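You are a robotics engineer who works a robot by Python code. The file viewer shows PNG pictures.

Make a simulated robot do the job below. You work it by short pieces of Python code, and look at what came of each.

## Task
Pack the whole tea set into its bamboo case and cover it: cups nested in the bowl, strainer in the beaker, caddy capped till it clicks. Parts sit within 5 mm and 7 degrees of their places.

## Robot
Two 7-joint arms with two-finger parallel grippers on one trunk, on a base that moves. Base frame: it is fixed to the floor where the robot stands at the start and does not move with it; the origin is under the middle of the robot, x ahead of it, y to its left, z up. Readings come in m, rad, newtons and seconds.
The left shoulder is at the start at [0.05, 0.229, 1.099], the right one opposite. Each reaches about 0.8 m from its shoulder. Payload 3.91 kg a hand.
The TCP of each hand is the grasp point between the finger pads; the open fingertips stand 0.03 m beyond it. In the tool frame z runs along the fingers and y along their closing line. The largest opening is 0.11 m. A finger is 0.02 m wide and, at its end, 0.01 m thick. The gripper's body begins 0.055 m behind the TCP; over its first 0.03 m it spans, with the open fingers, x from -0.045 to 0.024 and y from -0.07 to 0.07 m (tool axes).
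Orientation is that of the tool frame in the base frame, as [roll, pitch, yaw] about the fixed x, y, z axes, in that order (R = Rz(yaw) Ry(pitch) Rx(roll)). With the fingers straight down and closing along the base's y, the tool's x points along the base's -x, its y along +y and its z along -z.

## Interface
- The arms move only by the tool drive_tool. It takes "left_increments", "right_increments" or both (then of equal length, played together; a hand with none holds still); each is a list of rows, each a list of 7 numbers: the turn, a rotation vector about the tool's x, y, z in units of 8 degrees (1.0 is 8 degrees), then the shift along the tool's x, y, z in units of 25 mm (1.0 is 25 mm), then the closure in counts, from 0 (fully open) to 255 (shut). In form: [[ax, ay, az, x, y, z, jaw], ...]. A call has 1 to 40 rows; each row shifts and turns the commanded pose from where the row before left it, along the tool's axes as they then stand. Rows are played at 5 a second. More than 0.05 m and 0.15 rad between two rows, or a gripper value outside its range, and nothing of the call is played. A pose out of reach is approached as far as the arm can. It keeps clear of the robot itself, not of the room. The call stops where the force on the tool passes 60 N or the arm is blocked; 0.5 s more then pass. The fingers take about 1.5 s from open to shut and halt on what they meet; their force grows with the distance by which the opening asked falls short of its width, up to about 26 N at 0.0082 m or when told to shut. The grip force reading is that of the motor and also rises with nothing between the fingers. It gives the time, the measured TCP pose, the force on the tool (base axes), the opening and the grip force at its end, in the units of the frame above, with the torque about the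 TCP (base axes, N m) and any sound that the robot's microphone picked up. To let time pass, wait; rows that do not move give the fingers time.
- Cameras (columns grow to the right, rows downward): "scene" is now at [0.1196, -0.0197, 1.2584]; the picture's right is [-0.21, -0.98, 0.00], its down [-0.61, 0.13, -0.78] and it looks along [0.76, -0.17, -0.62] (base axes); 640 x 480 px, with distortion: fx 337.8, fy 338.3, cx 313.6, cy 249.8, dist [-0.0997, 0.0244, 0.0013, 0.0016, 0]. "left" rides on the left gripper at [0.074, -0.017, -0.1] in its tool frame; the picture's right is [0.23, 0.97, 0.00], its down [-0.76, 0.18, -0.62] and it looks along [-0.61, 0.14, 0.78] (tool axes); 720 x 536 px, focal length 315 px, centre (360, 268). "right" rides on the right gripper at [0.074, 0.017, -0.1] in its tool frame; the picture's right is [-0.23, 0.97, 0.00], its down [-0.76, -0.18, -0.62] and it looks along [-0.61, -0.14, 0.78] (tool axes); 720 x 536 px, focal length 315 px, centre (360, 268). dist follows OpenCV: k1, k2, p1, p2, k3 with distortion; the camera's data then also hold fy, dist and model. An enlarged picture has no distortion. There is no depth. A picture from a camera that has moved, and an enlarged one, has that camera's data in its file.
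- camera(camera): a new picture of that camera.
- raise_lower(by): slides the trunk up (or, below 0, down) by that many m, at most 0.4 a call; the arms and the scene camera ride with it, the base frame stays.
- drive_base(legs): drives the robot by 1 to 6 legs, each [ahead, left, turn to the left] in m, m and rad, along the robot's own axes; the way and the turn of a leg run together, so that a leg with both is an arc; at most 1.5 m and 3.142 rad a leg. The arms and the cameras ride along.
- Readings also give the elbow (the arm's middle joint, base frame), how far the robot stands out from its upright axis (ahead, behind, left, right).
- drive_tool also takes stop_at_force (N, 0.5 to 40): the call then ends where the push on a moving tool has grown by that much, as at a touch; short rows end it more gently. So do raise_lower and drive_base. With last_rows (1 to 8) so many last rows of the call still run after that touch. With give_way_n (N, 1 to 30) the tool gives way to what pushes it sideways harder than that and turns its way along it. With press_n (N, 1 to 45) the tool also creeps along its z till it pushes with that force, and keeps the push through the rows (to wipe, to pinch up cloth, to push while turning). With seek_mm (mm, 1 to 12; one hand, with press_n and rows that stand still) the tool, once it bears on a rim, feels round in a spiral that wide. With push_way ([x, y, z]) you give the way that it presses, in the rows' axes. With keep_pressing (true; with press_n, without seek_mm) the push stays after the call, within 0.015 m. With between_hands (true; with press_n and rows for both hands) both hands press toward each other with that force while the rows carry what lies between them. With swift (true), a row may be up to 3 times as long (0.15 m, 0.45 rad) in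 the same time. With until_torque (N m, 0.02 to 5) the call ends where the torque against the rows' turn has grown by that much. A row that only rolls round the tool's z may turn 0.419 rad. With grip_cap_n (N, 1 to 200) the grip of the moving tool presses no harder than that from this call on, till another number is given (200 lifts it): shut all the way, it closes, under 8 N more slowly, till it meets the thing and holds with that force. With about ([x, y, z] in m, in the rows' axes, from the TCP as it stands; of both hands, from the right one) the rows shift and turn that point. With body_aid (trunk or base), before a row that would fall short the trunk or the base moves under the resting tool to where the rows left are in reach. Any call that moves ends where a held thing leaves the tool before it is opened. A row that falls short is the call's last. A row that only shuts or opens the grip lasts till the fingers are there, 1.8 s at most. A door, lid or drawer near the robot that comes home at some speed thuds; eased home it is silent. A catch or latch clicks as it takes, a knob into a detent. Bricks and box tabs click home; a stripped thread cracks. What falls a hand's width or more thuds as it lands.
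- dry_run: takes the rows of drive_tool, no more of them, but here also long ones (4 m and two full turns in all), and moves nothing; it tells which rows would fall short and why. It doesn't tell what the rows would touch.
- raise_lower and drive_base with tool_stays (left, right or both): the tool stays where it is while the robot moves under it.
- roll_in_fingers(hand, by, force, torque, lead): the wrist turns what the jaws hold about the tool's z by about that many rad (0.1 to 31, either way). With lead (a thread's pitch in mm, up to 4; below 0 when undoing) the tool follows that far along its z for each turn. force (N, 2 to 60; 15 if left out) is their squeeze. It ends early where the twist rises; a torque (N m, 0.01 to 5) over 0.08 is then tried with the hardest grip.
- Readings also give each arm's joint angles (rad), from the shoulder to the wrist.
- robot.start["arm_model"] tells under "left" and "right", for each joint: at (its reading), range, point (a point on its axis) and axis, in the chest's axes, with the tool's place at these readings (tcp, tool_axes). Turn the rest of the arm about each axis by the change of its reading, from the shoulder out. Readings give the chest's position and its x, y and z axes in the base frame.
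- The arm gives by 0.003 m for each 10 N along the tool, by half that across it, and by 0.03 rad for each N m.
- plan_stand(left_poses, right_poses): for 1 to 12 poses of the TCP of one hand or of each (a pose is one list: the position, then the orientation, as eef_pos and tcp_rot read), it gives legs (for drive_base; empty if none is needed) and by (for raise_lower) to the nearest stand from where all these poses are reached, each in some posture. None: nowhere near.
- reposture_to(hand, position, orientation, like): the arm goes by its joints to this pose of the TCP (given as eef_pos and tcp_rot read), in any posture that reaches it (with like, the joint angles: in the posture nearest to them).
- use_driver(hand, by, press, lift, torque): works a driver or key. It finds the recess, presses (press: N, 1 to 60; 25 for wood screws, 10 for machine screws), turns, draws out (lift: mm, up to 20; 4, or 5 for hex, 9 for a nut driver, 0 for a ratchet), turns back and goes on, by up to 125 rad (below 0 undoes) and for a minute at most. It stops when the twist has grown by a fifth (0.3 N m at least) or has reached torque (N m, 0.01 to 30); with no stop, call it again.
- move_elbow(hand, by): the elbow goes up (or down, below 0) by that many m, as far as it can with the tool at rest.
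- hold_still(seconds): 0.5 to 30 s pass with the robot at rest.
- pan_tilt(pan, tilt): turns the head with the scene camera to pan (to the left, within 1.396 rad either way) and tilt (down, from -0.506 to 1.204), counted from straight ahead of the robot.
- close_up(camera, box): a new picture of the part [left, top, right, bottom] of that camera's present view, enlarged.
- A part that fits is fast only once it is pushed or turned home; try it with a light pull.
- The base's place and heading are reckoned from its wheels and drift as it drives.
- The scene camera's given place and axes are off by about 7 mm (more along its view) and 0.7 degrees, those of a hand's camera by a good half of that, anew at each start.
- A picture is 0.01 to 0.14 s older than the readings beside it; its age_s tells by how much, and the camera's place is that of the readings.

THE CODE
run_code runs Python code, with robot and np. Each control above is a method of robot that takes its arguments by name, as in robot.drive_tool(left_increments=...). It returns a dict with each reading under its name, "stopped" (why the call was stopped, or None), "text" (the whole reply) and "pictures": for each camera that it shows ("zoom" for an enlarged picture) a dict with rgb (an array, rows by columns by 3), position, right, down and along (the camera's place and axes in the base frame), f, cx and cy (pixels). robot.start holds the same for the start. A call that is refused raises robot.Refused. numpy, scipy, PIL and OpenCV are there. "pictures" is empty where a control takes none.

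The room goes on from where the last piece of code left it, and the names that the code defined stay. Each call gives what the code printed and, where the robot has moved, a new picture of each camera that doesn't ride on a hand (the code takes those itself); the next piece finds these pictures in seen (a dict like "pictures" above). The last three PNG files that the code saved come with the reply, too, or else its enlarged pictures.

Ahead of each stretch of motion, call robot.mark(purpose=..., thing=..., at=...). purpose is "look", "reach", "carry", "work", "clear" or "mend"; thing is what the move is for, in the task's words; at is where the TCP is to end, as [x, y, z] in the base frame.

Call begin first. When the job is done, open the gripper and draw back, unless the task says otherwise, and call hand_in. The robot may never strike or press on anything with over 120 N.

Request:
begin()

```text
The code runs in /workdir/runs/start0.
time_s: 0.0
left_eef_pos: [0.3519, 0.0187, 1.1115]
left_tcp_rot: [3.141, 0.001, -3.14]
left_contact_force: [-0.1, -0.2, 0.0]
left_ft_torque: [-0.01, 0.0, 0.02]
left_gripper_width: 0.1101
left_grasp_force: 0.0
left_joint angles: [1.84, 0.279, -1.197, 1.758, -1.21, 1.944, -1.545]
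left_elbow: [0.3386, 0.2967, 1.1857]
right_eef_pos: [0.35, -0.3282, 1.1258]
right_tcp_rot: [-3.141, 0.001, 3.141]
right_contact_force: [0.1, 0.4, 0.0]
right_ft_torque: [0.01, 0.04, -0.02]
right_gripper_width: 0.1099
right_grasp_force: 0.0
right_joint angles: [-0.122, 2.185, 0.497, 1.918, -0.883, 1.639, -2.573]
right_elbow: [0.0877, -0.4786, 1.2807]
trunk travel left (down, up): [-0.319, 0.184]
robot x, y, heading: [-0.0037, -0.0031, -0.0]
stands out: [0.41, 0.295, 0.357, 0.551]
chest position: [0.001, 0.0001, 1.0996]
chest axes: [[1.0, 0.0, 0.0], [0.0, 1.0, 0.0], [0.0, 0.0, 1.0]]
head pan, tilt: [-0.215, 0.672]
at 0 s; pictures: scene
```

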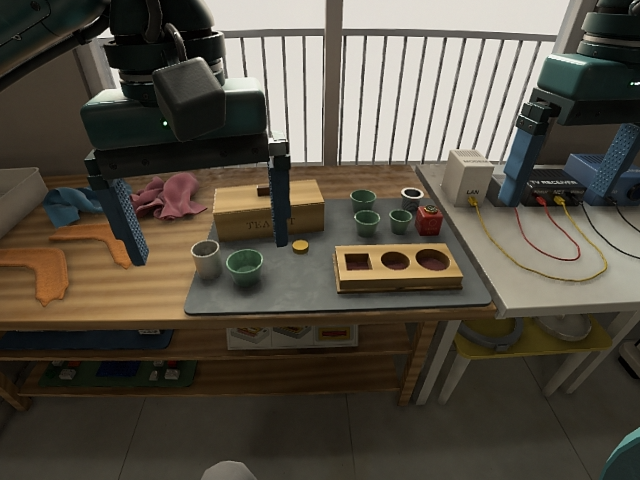

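```python
from PIL import Image
import cv2
print(robot.start.keys())
print(robot.start['arm_model'])
def save(p,name):
    Image.fromarray(p['rgb']).save(name)
r=robot.close_up(camera='scene',box=[170,150,500,330]); z0=r['pictures']['zoom']; save(z0,'z0.png'); print(r['text']); print({k:v for k,v in z0.items() if k!='rgb'}, z0['rgb'].shape)
r=robot.camera(camera='left'); L0=r['pictures']['left']; save(L0,'L0.png'); print({k:v for k,v in L0.items() if k!='rgb'})
r=robot.camera(camera='right'); R0=r['pictures']['right']; save(R0,'R0.png'); print({k:v for k,v in R0.items() if k!='rgb'})
S0=robot.start['pictures']['scene']; print({k:v for k,v in S0.items() if k!='rgb'})
```

```text
dict_keys(['stopped', 'text', 'time_s', 'left_eef_pos', 'left_tcp_rot', 'left_contact_force', 'left_ft_torque', 'left_gripper_width', 'left_grasp_force', 'left_joint angles', 'left_elbow', 'right_eef_pos', 'right_tcp_rot', 'right_contact_force', 'right_ft_torque', 'right_gripper_width', 'right_grasp_force', 'right_joint angles', 'right_elbow', 'trunk travel left (down, up)', 'robot x, y, heading', 'stands out', 'chest position', 'chest axes', 'head pan, tilt', 'pictures', 'arm_model'])
{'left': {'at': [1.83888, 0.27943, -1.19764, 1.75807, -1.21039, 1.94412, -1.54497], 'range': [[-1.15192, 2.96706], [-0.40143, 2.56563], [-2.56563, 2.56563], [0.03491, 2.51327], [-2.86234, 2.86234], [-2.00713, 2.00713], [-3.00197, 3.00197]], 'point': [[0.05, 0.1646, 0.0], [0.05, 0.229, 0.0], [0.1362, 0.2546, 0.0237], [0.3404, 0.2966, 0.0873], [0.3568, 0.2093, 0.1289], [0.3519, 0.0194, 0.2033], [0.3519, 0.0194, 0.1483]], 'axis': [[0.0, -1.0, 0.0], [-0.2649, 0.0, 0.9643], [-0.9269, -0.2758, -0.2547], [0.3436, -0.3504, -0.8713], [0.0242, 0.9308, -0.3648], [0.9997, -0.026, -0.0001], [0.0001, 0.0001, 1.0]], 'slides': [False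, False, False, False, False, False, False], 'tcp': [0.3519, 0.0194, 0.0133], 'tool_axes': [[-1.0, 0.0002, 0.0001], [0.0002, 1.0, -0.0001], [-0.0001, -0.0001, -1.0]]}, 'right': {'at': [-0.12147, 2.18533, 0.4969, 1.91829, -0.88296, 1.63886, -2.57331], 'range': [[-1.15192, 2.96706], [-0.40143, 2.56563], [-2.56563, 2.56563], [0.03491, 2.51327], [-2.86234, 2.86234], [-2.00713, 2.00713], [-3.00197, 3.00197]], 'point': [[0.05, -0.1646, 0.0], [0.05, -0.229, 0.0], [0.0565, -0.305, 0.0532], [0.09, -0.4768, 0.183], [0.1784, -0.4388, 0.2022], [0.3499, -0.3293, 0.2162], [0.35, -0.3293, 0.1612]], 'axis': [[0.0, -1.0, 0.0], [-0.9926, 0.0, 0.1211], [0.0698, -0.8171, 0.5723], [-0.3861, 0.5068, 0.7707], [0.841, 0.5366, 0.0685], [-0.5379, 0.843, -0.0001], [0.0004, 0.0002, -1.0]], 'slides': [False, False, False, False, False, False, False], 'tcp': [0.35, -0.3293, 0.0262], 'tool_axes': [[-1.0, 0.0003, -0.0004], [0.0003, 1.0, 0.0002], [0.0004, 0.0002, -1.0]]}}
1.88 times; it has an f, cx and cy of its own
{'position': array([ 0.1196, -0.0197,  1.2584]), 'right': array([-0.2136, -0.9769,  0.    ]), 'down': array([-0.6081,  0.1329, -0.7827]), 'along': array([ 0.7646, -0.1672, -0.6224]), 'f': 633.6, 'cx': 277.4, 'cy': 259.7, 'age_s': 0.055} (480, 640, 3)
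{'position': array([0.2777, 0.0017, 1.211 ]), 'right': array([-0.2262,  0.9741, -0.001 ]), 'down': array([0.762 , 0.1776, 0.6227]), 'along': array([ 0.6068,  0.1401, -0.7824]), 'f': 315.3, 'cx': 360.0, 'cy': 268.0, 'age_s': 0.049}
{'position': array([ 0.2769, -0.3122,  1.2238]), 'right': array([2.278e-01, 9.737e-01, 8.000e-04]), 'down': array([ 0.7606, -0.1784,  0.6243]), 'along': array([ 0.608 , -0.1416, -0.7812]), 'f': 315.3, 'cx': 360.0, 'cy': 268.0, 'age_s': 0.045}
{'position': array([ 0.1196, -0.0197,  1.2584]), 'right': array([-0.2136, -0.9769,  0.    ]), 'down': array([-0.6081,  0.1329, -0.7827]), 'along': array([ 0.7646, -0.1672, -0.6224]), 'f': 337.8, 'cx': 313.6, 'cy': 249.8, 'fy': 338.3, 'dist': array([-0.0997,  0.0244,  0.0013,  0.0016,  0.    ]), 'model': 'radial', 'age_s': 0.055}
at 0 s; pictures: z0.png, L0.png, R0.png
```

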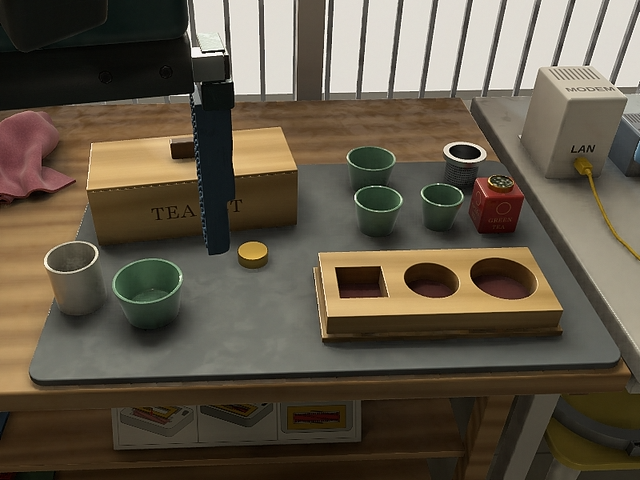

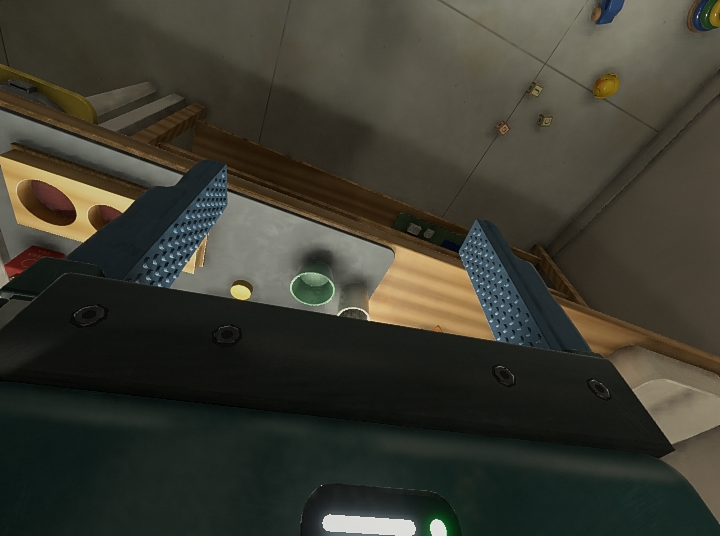

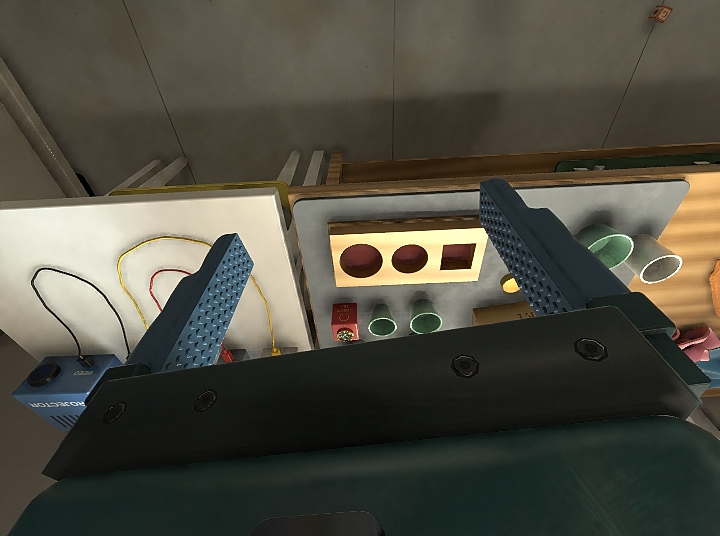

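```python
def zoom(cam,box,name):
    r=robot.close_up(camera=cam,box=box); p=r['pictures']['zoom']; save(p,name); return p
zA=zoom('scene',[340,170,460,260],'zA.png')
zB=zoom('scene',[325,215,475,315],'zB.png')
zC=zoom('scene',[180,205,320,310],'zC.png')
for z in (zA,zB,zC): print({k:v for k,v in z.items() if k in('f','cx','cy')})
```

```text
{'f': 1752.6, 'cx': -137.1, 'cy': 425.1}
{'f': 1405.8, 'cx': -47.4, 'cy': 175.4}
{'f': 1514.0, 'cx': 611.3, 'cy': 204.9}
at 0 s; pictures: zA.png, zB.png, zC.png
```

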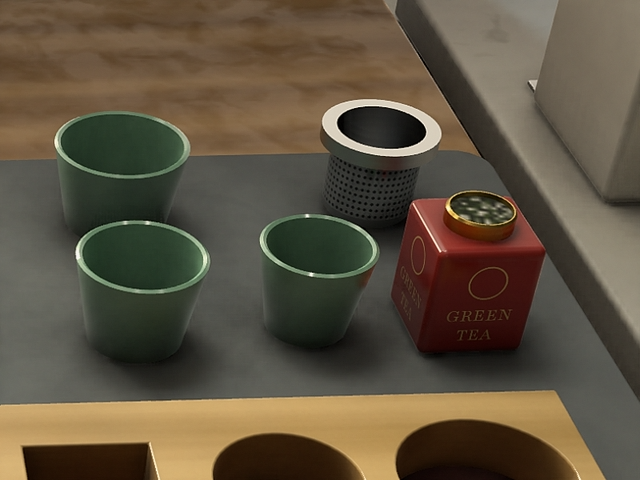

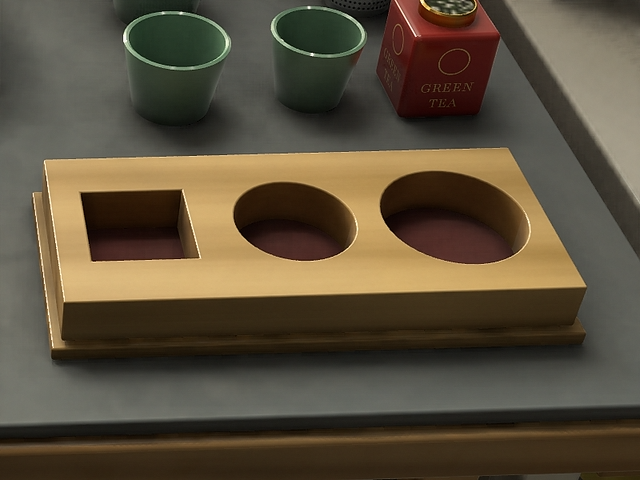

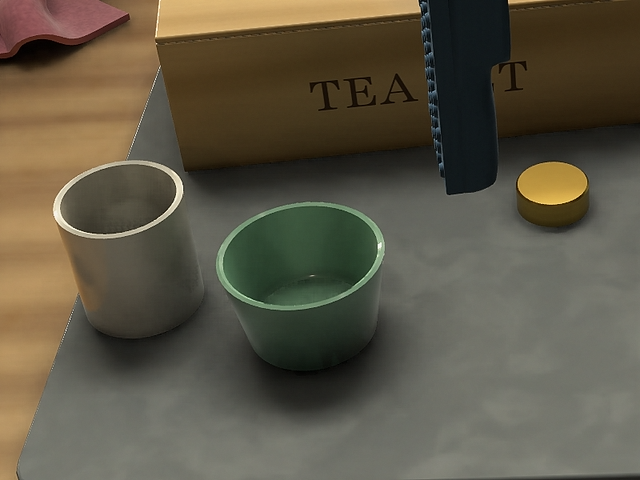

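```python
rA=zoom('right',[310,200,510,350],'rA.png')
rB=zoom('right',[560,190,720,310],'rB.png')
lA=zoom('left',[220,220,400,340],'lA.png')
for z in (rA,rB,lA): print({k:v for k,v in z.items() if k in('f','cx','cy')}, z['rgb'].shape)
```

```text
{'f': 1126.6, 'cx': 181.3, 'cy': 243.0} (536, 720, 3)
{'f': 1408.2, 'cx': -888.0, 'cy': 348.4} (536, 720, 3)
{'f': 1261.1, 'cx': 560.0, 'cy': 220.0} (536, 720, 3)
at 0 s; pictures: rA.png, rB.png, lA.png
```

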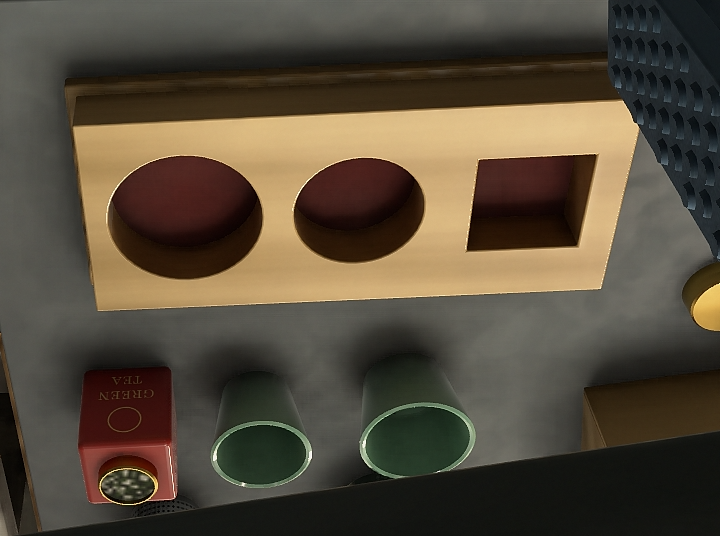

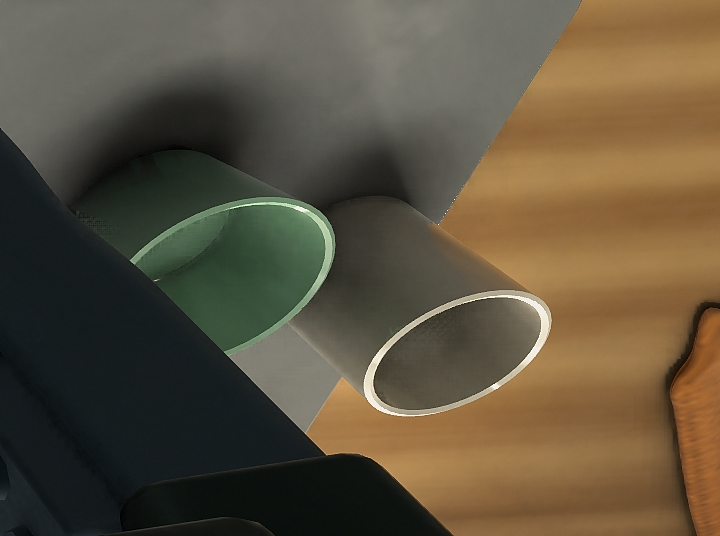

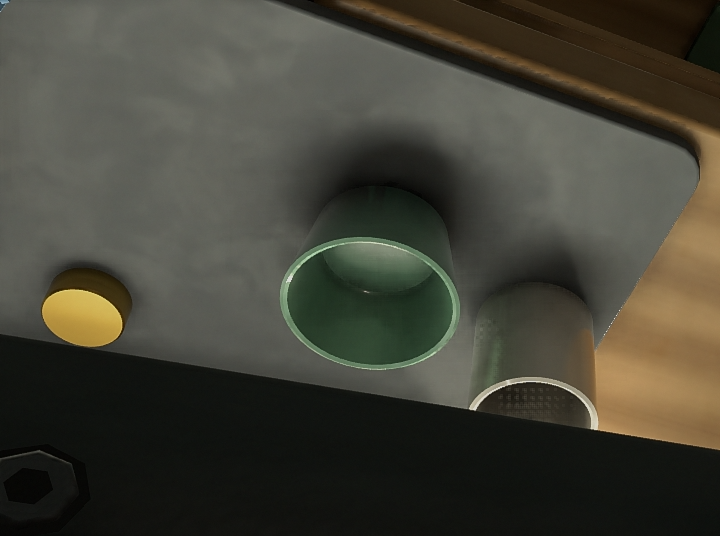

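```python
from scipy.spatial.transform import Rotation as Rot
from scipy.optimize import least_squares
np.set_printoptions(precision=4,suppress=True,linewidth=150)
def ray(p,u,v):
    if 'dist' in p and p.get('dist') is not None:
        K=np.array([[p['f'],0,p['cx']],[0,p.get('fy',p['f']),p['cy']],[0,0,1]])
        x,y=cv2.undistortPoints(np.array([[[u,v]]],float),K,np.array(p['dist']))[0,0]
    else:
        x=(u-p['cx'])/p['f']; y=(v-p['cy'])/p['f']
    d=x*np.array(p['right'])+y*np.array(p['down'])+np.array(p['along'])
    return np.array(p['position']),d/np.linalg.norm(d)
def proj(p,X):
    X=np.atleast_2d(X)-np.array(p['position'])
    x=X@np.array(p['right']);y=X@np.array(p['down']);z=X@np.array(p['along'])
    x=x/z;y=y/z
    if 'dist' in p and p.get('dist') is not None:
        k1,k2,p1,p2,k3=p['dist'];r2=x*x+y*y;s=1+k1*r2+k2*r2*r2
        x,y=x*s+2*p1*x*y+p2*(r2+2*x*x),y*s+p1*(r2+2*y*y)+2*p2*x*y
    return np.stack([x*p['f']+p['cx'],y*p.get('fy',p['f'])+p['cy']],1)
def tri(obs):
    A=np.zeros((3,3));b=np.zeros(3);rs=[]
    for p,u,v in obs:
        o,d=ray(p,u,v);M=np.eye(3)-np.outer(d,d);A+=M;b+=M@o;rs.append((o,M))
    X=np.linalg.solve(A,b)
    return X,[float(np.linalg.norm(M@(X-o))) for o,M in rs]
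def onz(p,u,v,z):
    o,d=ray(p,u,v);return o+d*(z-o[2])/d[2]
pairs={'FL':((44,160),(601,289)),'FR':((508,148),(98,310)),'NR':((587,287),(74,126)),
'sFL':((80,192),(578,246)),'sFR':((182,190),(467,251)),'sNR':((200,258),(478,159)),'sNL':((92,261),(598,154))}
for k,(a,b) in pairs.items():
    print(k,*tri([(zB,*a),(rA,*b)]))
print('cap',tri([(zC,553,183),(lA,83,318)]))
print('bowl',tri([(zC,301,256),(lA,370,303)]))
print('beaker',tri([(zC,119,199),(rB,457,353)]))
print('cupM',tri([(zA,143,257),(rA,417,441)]))
print('cupS',tri([(zA,319,246),(rA,261,454)]))
print('neck',tri([(zA,481,209),(rA,128,486)]))
```

```text
FL [ 0.6822 -0.1924  0.8017] [0.0005925658747275159, 0.0005925658747273943]
FR [ 0.6415 -0.4399  0.7991] [0.0011618596669956168, 0.0011618596669956778]
NR [ 0.5326 -0.4197  0.8002] [0.0016391299698127755, 0.0016391299698126692]
sFL [ 0.6513 -0.2032  0.8024] [0.0008309605683810624, 0.0008309605683810378]
sFR [ 0.6428 -0.2553  0.8015] [0.000712825130478114, 0.0007128251304781227]
sNR [ 0.5904 -0.2462  0.8015] [0.0013167123006957808, 0.0013167123006957808]
sNL [ 0.5985 -0.1938  0.8029] [0.0009408693270131517, 0.0009408693270133617]
cap (array([ 0.6761, -0.1127,  0.8227]), [0.0008427176939248276, 0.0008427176939248539])
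bowl (array([0.6106, 0.0039, 0.854 ]), [0.0002299646672989733, 0.00022996466729898474])
beaker (array([0.6923, 0.0829, 0.8338]), [0.0004033558714939435, 0.00040335587149404624])
cupM (array([ 0.761 , -0.2932,  0.8128]), [0.000512251177624607, 0.0005122511776244139])
cupS (array([ 0.7539, -0.378 ,  0.8114]), [0.0007218495138892085, 0.0007218495138891582])
neck (array([ 0.7418, -0.45  ,  0.8297]), [0.0005421368919789366, 0.0005421368919788126])
at 0 s; pictures: none, as the robot has not moved
```

```python
zD=zoom('scene',[200,160,340,260],'zD.png')
zE=zoom('scene',[210,300,370,380],'zE.png')
zF=zoom('scene',[150,380,310,480],'zF.png')
```

```text
at 0 s; pictures: zD.png, zE.png, zF.png
```

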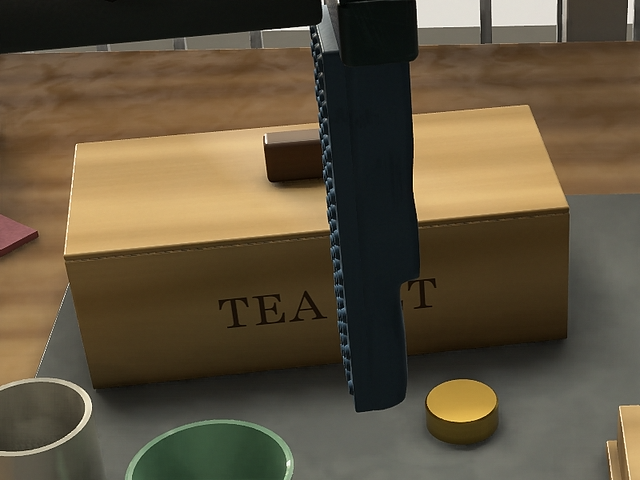

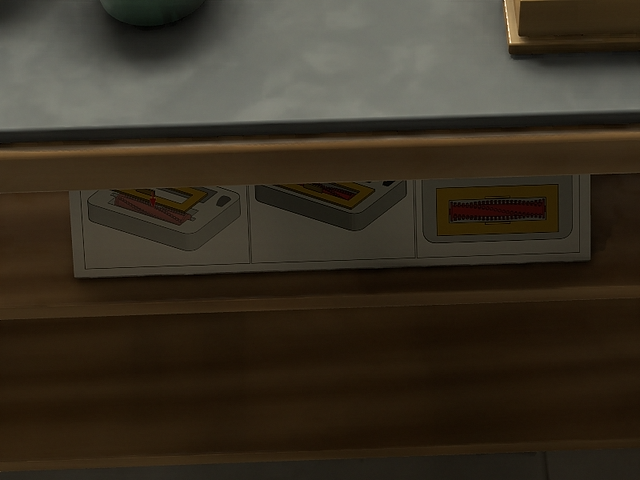

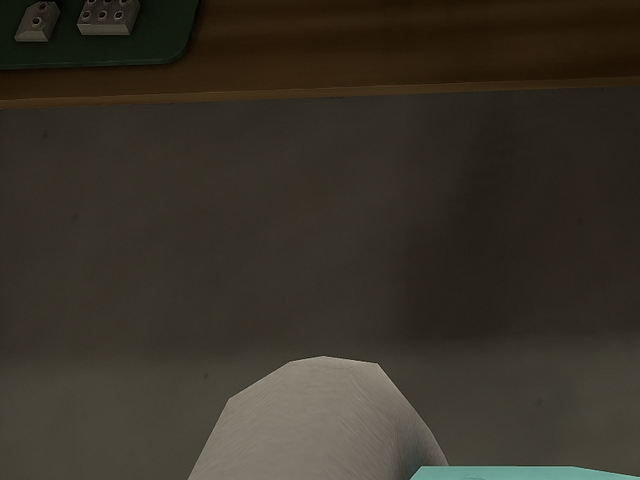

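```python
zm=0.760
print('case foot', onz(zB,52,360,zm), onz(zB,583,344,zm))
print('plinth NR',tri([(zB,586,333),(rA,65,86)]))
print('caddy base NR',tri([(zA,518,348),(rA,85,369)]),'NL',tri([(zA,419,351),(rA,171,367)]))
for n,(u,v) in dict(NL=(94,388),NR=(567,337)).items(): print('cover base',n,onz(zD,u,v,zm))
for z in (0.85,0.86,0.87):
    print(z,[onz(zD,u,v,z)[:2] for u,v in [(64,256),(569,207),(528,105),(77,143)]])
print('bowl',onz(zC,301,256,0.81),onz(lA,370,303,0.81))
print('beaker',onz(zC,119,199,0.835))
print('cap',onz(zC,553,183,0.775),onz(lA,83,318,0.775))
print('cupL',onz(zA,122,145,0.812),'strainer',onz(zA,381,127,0.815))
print('table edge',onz(S0,100,321,0.755),onz(S0,440,310,0.755))
def pose(x,y,z,yaw=-0.17): return [x,y,z,np.pi,0,np.pi+yaw]
Lp=[pose(0.66,0.0,0.83),pose(0.69,0.08,0.85),pose(0.595,-0.385,0.84),pose(0.607,-0.3,0.86),pose(0.85,-0.06,0.89),pose(0.85,-0.06,1.0),pose(0.607,-0.3,1.0)]
Rp=[pose(0.86,-0.31,0.84),pose(0.85,-0.46,0.84),pose(0.74,-0.45,0.84),pose(0.595,-0.385,0.85),pose(0.62,-0.225,0.85),pose(0.607,-0.3,0.93)]
print(robot.plan_stand(left_poses=Lp,right_poses=Rp)['text'])
print(robot.plan_stand(right_poses=Rp)['text'])
print(robot.plan_stand(left_poses=Lp)['text'])
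```

```text
case foot [ 0.5798 -0.1701  0.76  ] [ 0.5342 -0.4298  0.76  ]
plinth NR (array([ 0.5268, -0.4241,  0.7739]), [0.0019571876884831273, 0.0019571876884830097])
caddy base NR (array([ 0.7116, -0.4691,  0.7671]), [0.0017695194825383014, 0.0017695194825383463]) NL (array([ 0.7186, -0.4207,  0.7687]), [0.0009352156050978985, 0.0009352156050978042])
cover base NL [0.8109 0.0666 0.76  ]
cover base NR [ 0.8025 -0.196   0.76  ]
0.85 [array([0.8015, 0.0659]), array([ 0.7941, -0.1933]), array([ 0.9132, -0.1977]), array([0.9219, 0.0607])]
0.86 [array([0.7848, 0.0638]), array([ 0.7776, -0.1891]), array([ 0.8938, -0.1933]), array([0.9023, 0.0588])]
0.87 [array([0.7681, 0.0617]), array([ 0.7611, -0.1848]), array([ 0.8744, -0.189 ]), array([0.8826, 0.0568])]
bowl [0.6641 0.0062 0.81  ] [0.6515 0.0044 0.81  ]
beaker [0.6914 0.0828 0.835 ]
cap [ 0.7379 -0.1237  0.775 ] [ 0.7244 -0.1258  0.775 ]
cupL [ 0.8648 -0.3185  0.812 ] strainer [ 0.849  -0.4534  0.815 ]
table edge [0.6093 0.303  0.755 ] [ 0.4978 -0.3586  0.755 ]
legs: [[0.3, -0.225, 0.0]]
by: 0.0
legs: [[0.225, -0.15, 0.0], [0.0, 0.0, 0.524]]
by: 0.0
legs: [[0.3, -0.15, 0.0], [0.0, 0.0, -0.262]]
by: 0.0
at 0 s; pictures: scene
```

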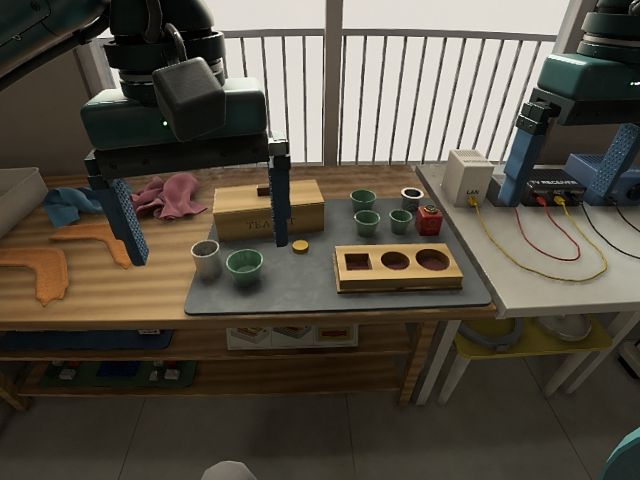

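```python
AM=robot.start['arm_model']
def fk(h,q):
    m=AM[h];R=np.eye(3);t=np.zeros(3);pts=[]
    for i in range(7):
        p=np.array(m['point'][i]);a=np.array(m['axis'][i]);a=a/np.linalg.norm(a)
        pts.append(R@p+t)
        Ri=Rot.from_rotvec(a*(q[i]-m['at'][i])).as_matrix()
        t=R@(p-Ri@p)+t;R=R@Ri
    return R@np.array(m['tcp'])+t,R@np.array(m['tool_axes']).T,np.array(pts)
def Rdown(yaw): return Rot.from_euler('xyz',[np.pi,0,np.pi+yaw]).as_matrix()
def ik(h,P,R,q0=None,marg=0.05):
    m=AM[h];rg=np.array(m['range']);q0=np.array(m['at'] if q0 is None else q0)
    q0=np.clip(q0,rg[:,0]+marg+1e-3,rg[:,1]-marg-1e-3)
    def f(q):
        p,r,_=fk(h,q)
        return np.r_[p-P,0.2*Rot.from_matrix(r@R.T).as_rotvec(),0.0005*(q-q0)]
    s=least_squares(f,q0,bounds=(rg[:,0]+marg,rg[:,1]-marg),max_nfev=60)
    return s.x,np.linalg.norm(s.fun[:6])
for e in (0.035,0.2,0.4,0.6,0.8,1.0,1.5,2.0,2.5):
    q=np.array(AM['left']['at']);q[3]=e;p,r,pts=fk('left',q);print(e,np.linalg.norm(pts[5]-pts[1]))
n=np.array([0.986,-0.166])
tg={'left':dict(bowl=(0.66,0,0.83),beaker=(0.69,0.08,0.85),bowlP=(0.595,-0.385,0.84),beakP=(0.607,-0.3,0.86),cover=(0.85,-0.066,0.89),coverUp=(0.85,-0.066,1.0)),
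'right':dict(cupL=(0.865,-0.318,0.84),strain=(0.85,-0.455,0.84),caddy=(0.74,-0.45,0.84),bowlP=(0.595,-0.385,0.85),cadP=(0.62,-0.225,0.85),cap=(0.73,-0.124,0.8))}
for b in [(0.27,-0.22,-0.167),(0.27,-0.2,0),(0.27,-0.2,-0.08),(0.25,-0.2,0),(0.28,-0.22,-0.08)]:
    Rb=Rot.from_euler('z',b[2]).as_matrix();print(b,'gap',0.5505-n@np.array(b[:2]))
    for h in tg:
        sh=np.array([b[0],b[1],1.0996])+Rb@np.array(AM[h]['point'][1])
        print('  ',h,{k:round(float(np.linalg.norm(np.array(v)+[0,0,0.19]-sh)),3) for k,v in tg[h].items()})
```

```text
0.035 0.6106932552590246
0.2 0.6110287602474265
0.4 0.6058663833326661
0.6 0.5946520633748276
0.8 0.5774979473243986
1.0 0.554575597210487
1.5 0.47367421019463113
2.0 0.3633451398522755
2.5 0.2304805801968001
(0.27, -0.22, -0.167) gap 0.24775999999999998
   left {'bowl': 0.313, 'beaker': 0.348, 'bowlP': 0.456, 'beakP': 0.392, 'cover': 0.497, 'coverUp': 0.505}
   right {'cupL': 0.603, 'strain': 0.573, 'caddy': 0.464, 'bowlP': 0.327, 'cadP': 0.413, 'cap': 0.568}
(0.27, -0.2, 0) gap 0.25107999999999997
   left {'bowl': 0.35, 'beaker': 0.378, 'bowlP': 0.502, 'beakP': 0.439, 'cover': 0.539, 'coverUp': 0.546}
   right {'cupL': 0.561, 'strain': 0.535, 'caddy': 0.426, 'bowlP': 0.285, 'cadP': 0.368, 'cap': 0.523}
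(0.27, -0.2, -0.08) gap 0.25107999999999997
   left {'bowl': 0.332, 'beaker': 0.361, 'bowlP': 0.488, 'beakP': 0.424, 'cover': 0.52, 'coverUp': 0.528}
   right {'cupL': 0.579, 'strain': 0.553, 'caddy': 0.444, 'bowlP': 0.303, 'cadP': 0.385, 'cap': 0.539}
(0.25, -0.2, 0) gap 0.2708
   left {'bowl': 0.37, 'beaker': 0.398, 'bowlP': 0.513, 'beakP': 0.453, 'cover': 0.558, 'coverUp': 0.565}
   right {'cupL': 0.58, 'strain': 0.555, 'caddy': 0.446, 'bowlP': 0.304, 'cadP': 0.384, 'cap': 0.538}
(0.28, -0.22, -0.08) gap 0.23789999999999994
   left {'bowl': 0.322, 'beaker': 0.355, 'bowlP': 0.466, 'beakP': 0.403, 'cover': 0.507, 'coverUp': 0.515}
   right {'cupL': 0.574, 'strain': 0.543, 'caddy': 0.434, 'bowlP': 0.297, 'cadP': 0.388, 'cap': 0.543}
at 0 s; pictures: none, as the robot has not moved
```

```python
robot.mark(purpose='look',thing='tea set and the way to the table',at=[0.3519,0.0187,1.1115])
r=robot.pan_tilt(pan=0.0,tilt=0.96); print(r['text'])
```

```text
time_s: 1.2
left_eef_pos: [0.3519, 0.0187, 1.1115]
left_tcp_rot: [3.141, 0.001, -3.14]
left_contact_force: [1.0, -0.4, 0.4]
left_ft_torque: [-0.03, -0.02, 0.01]
left_gripper_width: 0.1101
left_grasp_force: 0.1
left_joint angles: [1.84, 0.279, -1.197, 1.758, -1.21, 1.944, -1.545]
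left_elbow: [0.3386, 0.2967, 1.1857]
right_eef_pos: [0.35, -0.3282, 1.1258]
right_tcp_rot: [-3.141, 0.001, 3.141]
right_contact_force: [0.1, 1.4, 0.3]
right_ft_torque: [-0.01, 0.02, -0.02]
right_gripper_width: 0.1099
right_grasp_force: 0.2
right_joint angles: [-0.122, 2.185, 0.497, 1.918, -0.883, 1.639, -2.573]
right_elbow: [0.0877, -0.4786, 1.2807]
trunk travel left (down, up): [-0.319, 0.184]
robot x, y, heading: [-0.0037, -0.0031, -0.0]
stands out: [0.41, 0.295, 0.357, 0.551]
chest position: [0.001, 0.0001, 1.0996]
chest axes: [[1.0, 0.0, 0.0], [0.0, 1.0, 0.0], [0.0, 0.0, 1.0]]
head pan, tilt: [0.0, 0.962]
at 1 s; pictures: scene
```

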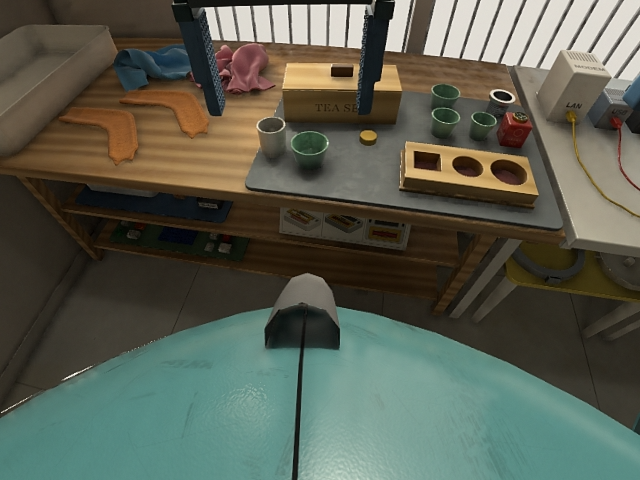

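```python
S1=seen['scene']; print({k:v for k,v in S1.items() if k!='rgb'})
s1A=zoom('scene',[420,70,540,160],'s1A.png')
s1B=zoom('scene',[392,115,548,225],'s1B.png')
s1C=zoom('scene',[250,95,385,190],'s1C.png')
s1D=zoom('scene',[275,45,411,147],'s1D.png')
for uv in [(432,316),(97,260)]: print('leg',onz(S1,*uv,0), n@onz(S1,*uv,0)[:2])
```

```text
{'position': array([ 0.1061, -0.    ,  1.2338]), 'right': array([ 0.0002, -1.    ,  0.    ]), 'down': array([-0.8197, -0.0002, -0.5728]), 'along': array([ 0.5728,  0.0001, -0.8197]), 'f': 337.8, 'cx': 313.6, 'cy': 249.8, 'fy': 338.3, 'dist': array([-0.0997,  0.0244,  0.0013,  0.0016,  0.    ]), 'model': 'radial', 'age_s': 0.041}
leg [ 0.6486 -0.4696  0.    ] 0.7174472056266286
leg [0.9126 0.9874 0.    ] 0.735912267359243
at 1 s; pictures: s1B.png, s1C.png, s1D.png
```

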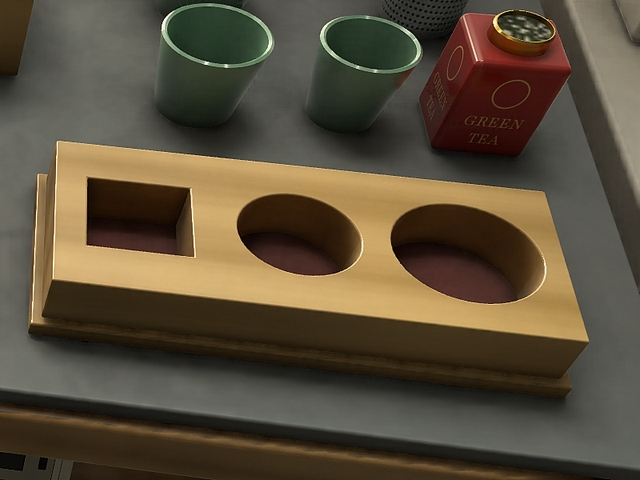

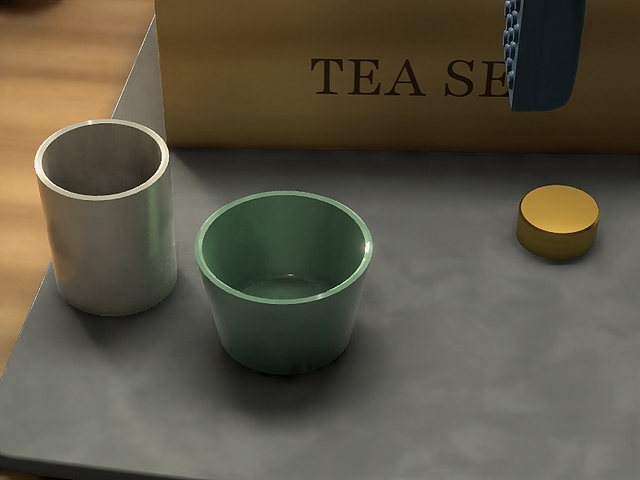

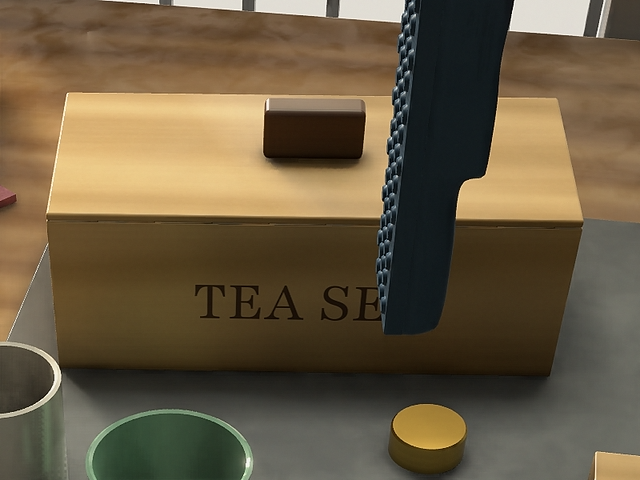

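```python
robot.mark(purpose='reach',thing='bowl',at=[0.612,-0.181,1.01])
r=robot.drive_base(legs=[[0.26,-0.2,0.0]]); print(r['text'])
print(r['pictures'].keys())
S2=robot.camera(camera='scene')['pictures']['scene']
L2=robot.camera(camera='left')['pictures']['left']; save(L2,'L2.png')
R2=robot.camera(camera='right')['pictures']['right']; save(R2,'R2.png')
st2=r
```

```text
time_s: 3.7
left_eef_pos: [0.6114, -0.1806, 1.1119]
left_tcp_rot: [3.141, -0.001, 3.132]
left_contact_force: [0.0, -0.7, 0.1]
left_ft_torque: [-0.03, -0.04, 0.04]
left_gripper_width: 0.1101
left_grasp_force: 0.1
left_joint angles: [1.84, 0.279, -1.197, 1.758, -1.21, 1.944, -1.545]
left_elbow: [0.6034, 0.094, 1.1845]
right_eef_pos: [0.6069, -0.5303, 1.1248]
right_tcp_rot: [-3.141, 0.0, 3.132]
right_contact_force: [-0.7, -0.3, 0.2]
right_ft_torque: [-0.01, -0.03, 0.0]
right_gripper_width: 0.1099
right_grasp_force: 0.0
right_joint angles: [-0.122, 2.185, 0.497, 1.918, -0.883, 1.639, -2.573]
right_elbow: [0.3494, -0.6757, 1.2808]
trunk travel left (down, up): [-0.319, 0.184]
robot x, y, heading: [0.2574, -0.1976, -0.013]
stands out: [0.409, 0.295, 0.357, 0.551]
chest position: [0.2595, -0.1982, 1.0988]
chest axes: [[1.0, -0.0074, 0.0006], [0.0074, 1.0, -0.0003], [-0.0006, 0.0003, 1.0]]
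head pan, tilt: [0.0, 0.962]
dict_keys([])
at 4 s; pictures: scene, L2.png, R2.png
```

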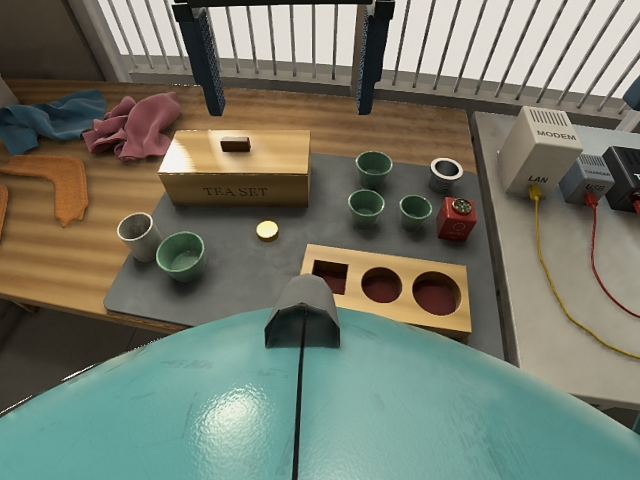

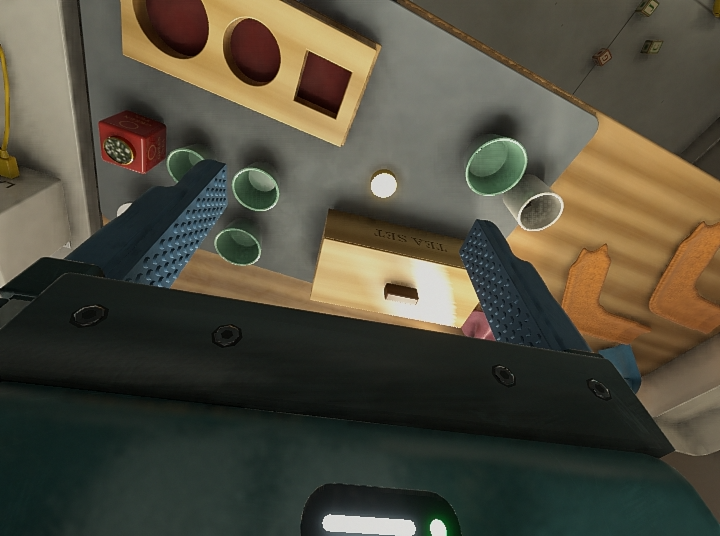

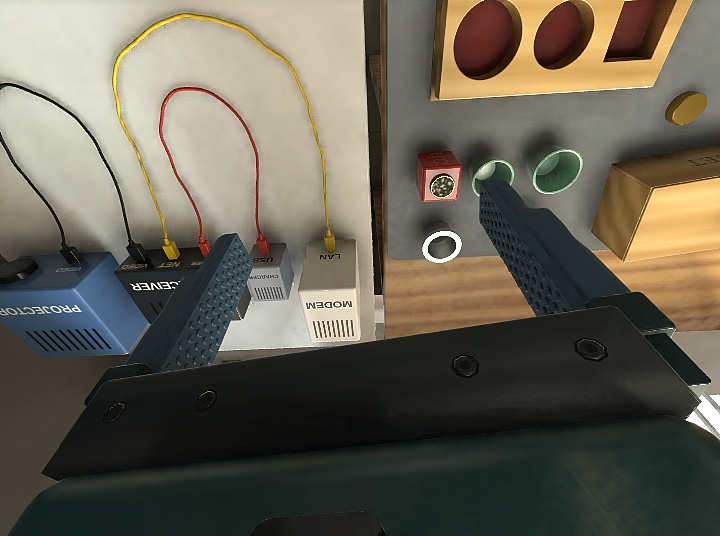

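```python
def cam(p): return {k:v for k,v in p.items() if k!='rgb'}
for p in (S2,L2,R2): print(cam(p))
V={}
def zc(camn,u,v,w,name,keep=True):
    W,H=(640,480) if camn=='scene' else (720,536)
    h=w*H/W
    l=min(max(u-w/2,0),W-w);t=min(max(v-h/2,0),H-h)
    p=robot.close_up(camera=camn,box=[int(l),int(t),int(l+w),int(t+h)])['pictures']['zoom']
    p['cam']=camn;V[name]=p;return p
zc('scene',163,248,125,'s2bowl');zc('scene',267,231,107,'s2cap');zc('scene',237,167,175,'s2cover');zc('scene',385,190,115,'s2cups');zc('scene',445,198,125,'s2caddy');zc('scene',387,292,190,'s2case')
zc('left',513,182,150,'l2bowl');zc('left',383,184,120,'l2cap');zc('left',395,268,190,'l2cover');zc('left',235,205,180,'l2cups');zc('left',150,148,130,'l2caddy');zc('left',250,100,290,'l2case')
zc('right',440,208,170,'r2caddy');zc('right',530,170,130,'r2cups');zc('right',560,100,290,'r2case');zc('right',650,200,170,'r2cover');zc('right',680,108,120,'r2cap')
def mosaic(names,fn,cols=2,src=None):
    ims=[(src or V)[k] for k in names];ims=[i['rgb'] if isinstance(i,dict) else i for i in ims]
    H=max(i.shape[0] for i in ims);W=max(i.shape[1] for i in ims);rows=-(-len(ims)//cols)
    M=np.zeros((rows*H,cols*W,3),np.uint8)
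    for j,i in enumerate(ims): M[(j//cols)*H:(j//cols)*H+i.shape[0],(j%cols)*W:(j%cols)*W+i.shape[1]]=i
    Image.fromarray(M).save(fn)
mosaic(['s2bowl','s2cap','s2cover','s2cups','s2caddy','s2case'],'m1.png')
mosaic(['l2bowl','l2cap','l2cover','l2cups','l2caddy','l2case'],'m2.png')
mosaic(['r2caddy','r2cups','r2case','r2cover','r2cap'],'m3.png')
```

```text
{'position': array([ 0.3659, -0.1993,  1.2339]), 'right': array([-0.007 , -1.    ,  0.0003]), 'down': array([-0.8194,  0.0056, -0.5733]), 'along': array([ 0.5732, -0.0042, -0.8194]), 'f': 337.8, 'cx': 313.6, 'cy': 249.8, 'fy': 338.3, 'dist': array([-0.0997,  0.0244,  0.0013,  0.0016,  0.    ]), 'model': 'radial', 'age_s': 0.036}
{'position': array([ 0.5386, -0.1984,  1.2116]), 'right': array([-0.2204,  0.9754,  0.0001]), 'down': array([0.7621, 0.1722, 0.6241]), 'along': array([ 0.6088,  0.1376, -0.7813]), 'f': 315.3, 'cx': 360.0, 'cy': 268.0, 'age_s': 0.03}
{'position': array([ 0.5337, -0.5137,  1.2254]), 'right': array([0.2349, 0.972 , 0.0015]), 'down': array([ 0.7598, -0.1846,  0.6233]), 'along': array([ 0.6062, -0.1453, -0.782 ]), 'f': 315.3, 'cx': 360.0, 'cy': 268.0, 'age_s': 0.026}
at 4 s; pictures: m1.png, m2.png, m3.png
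```

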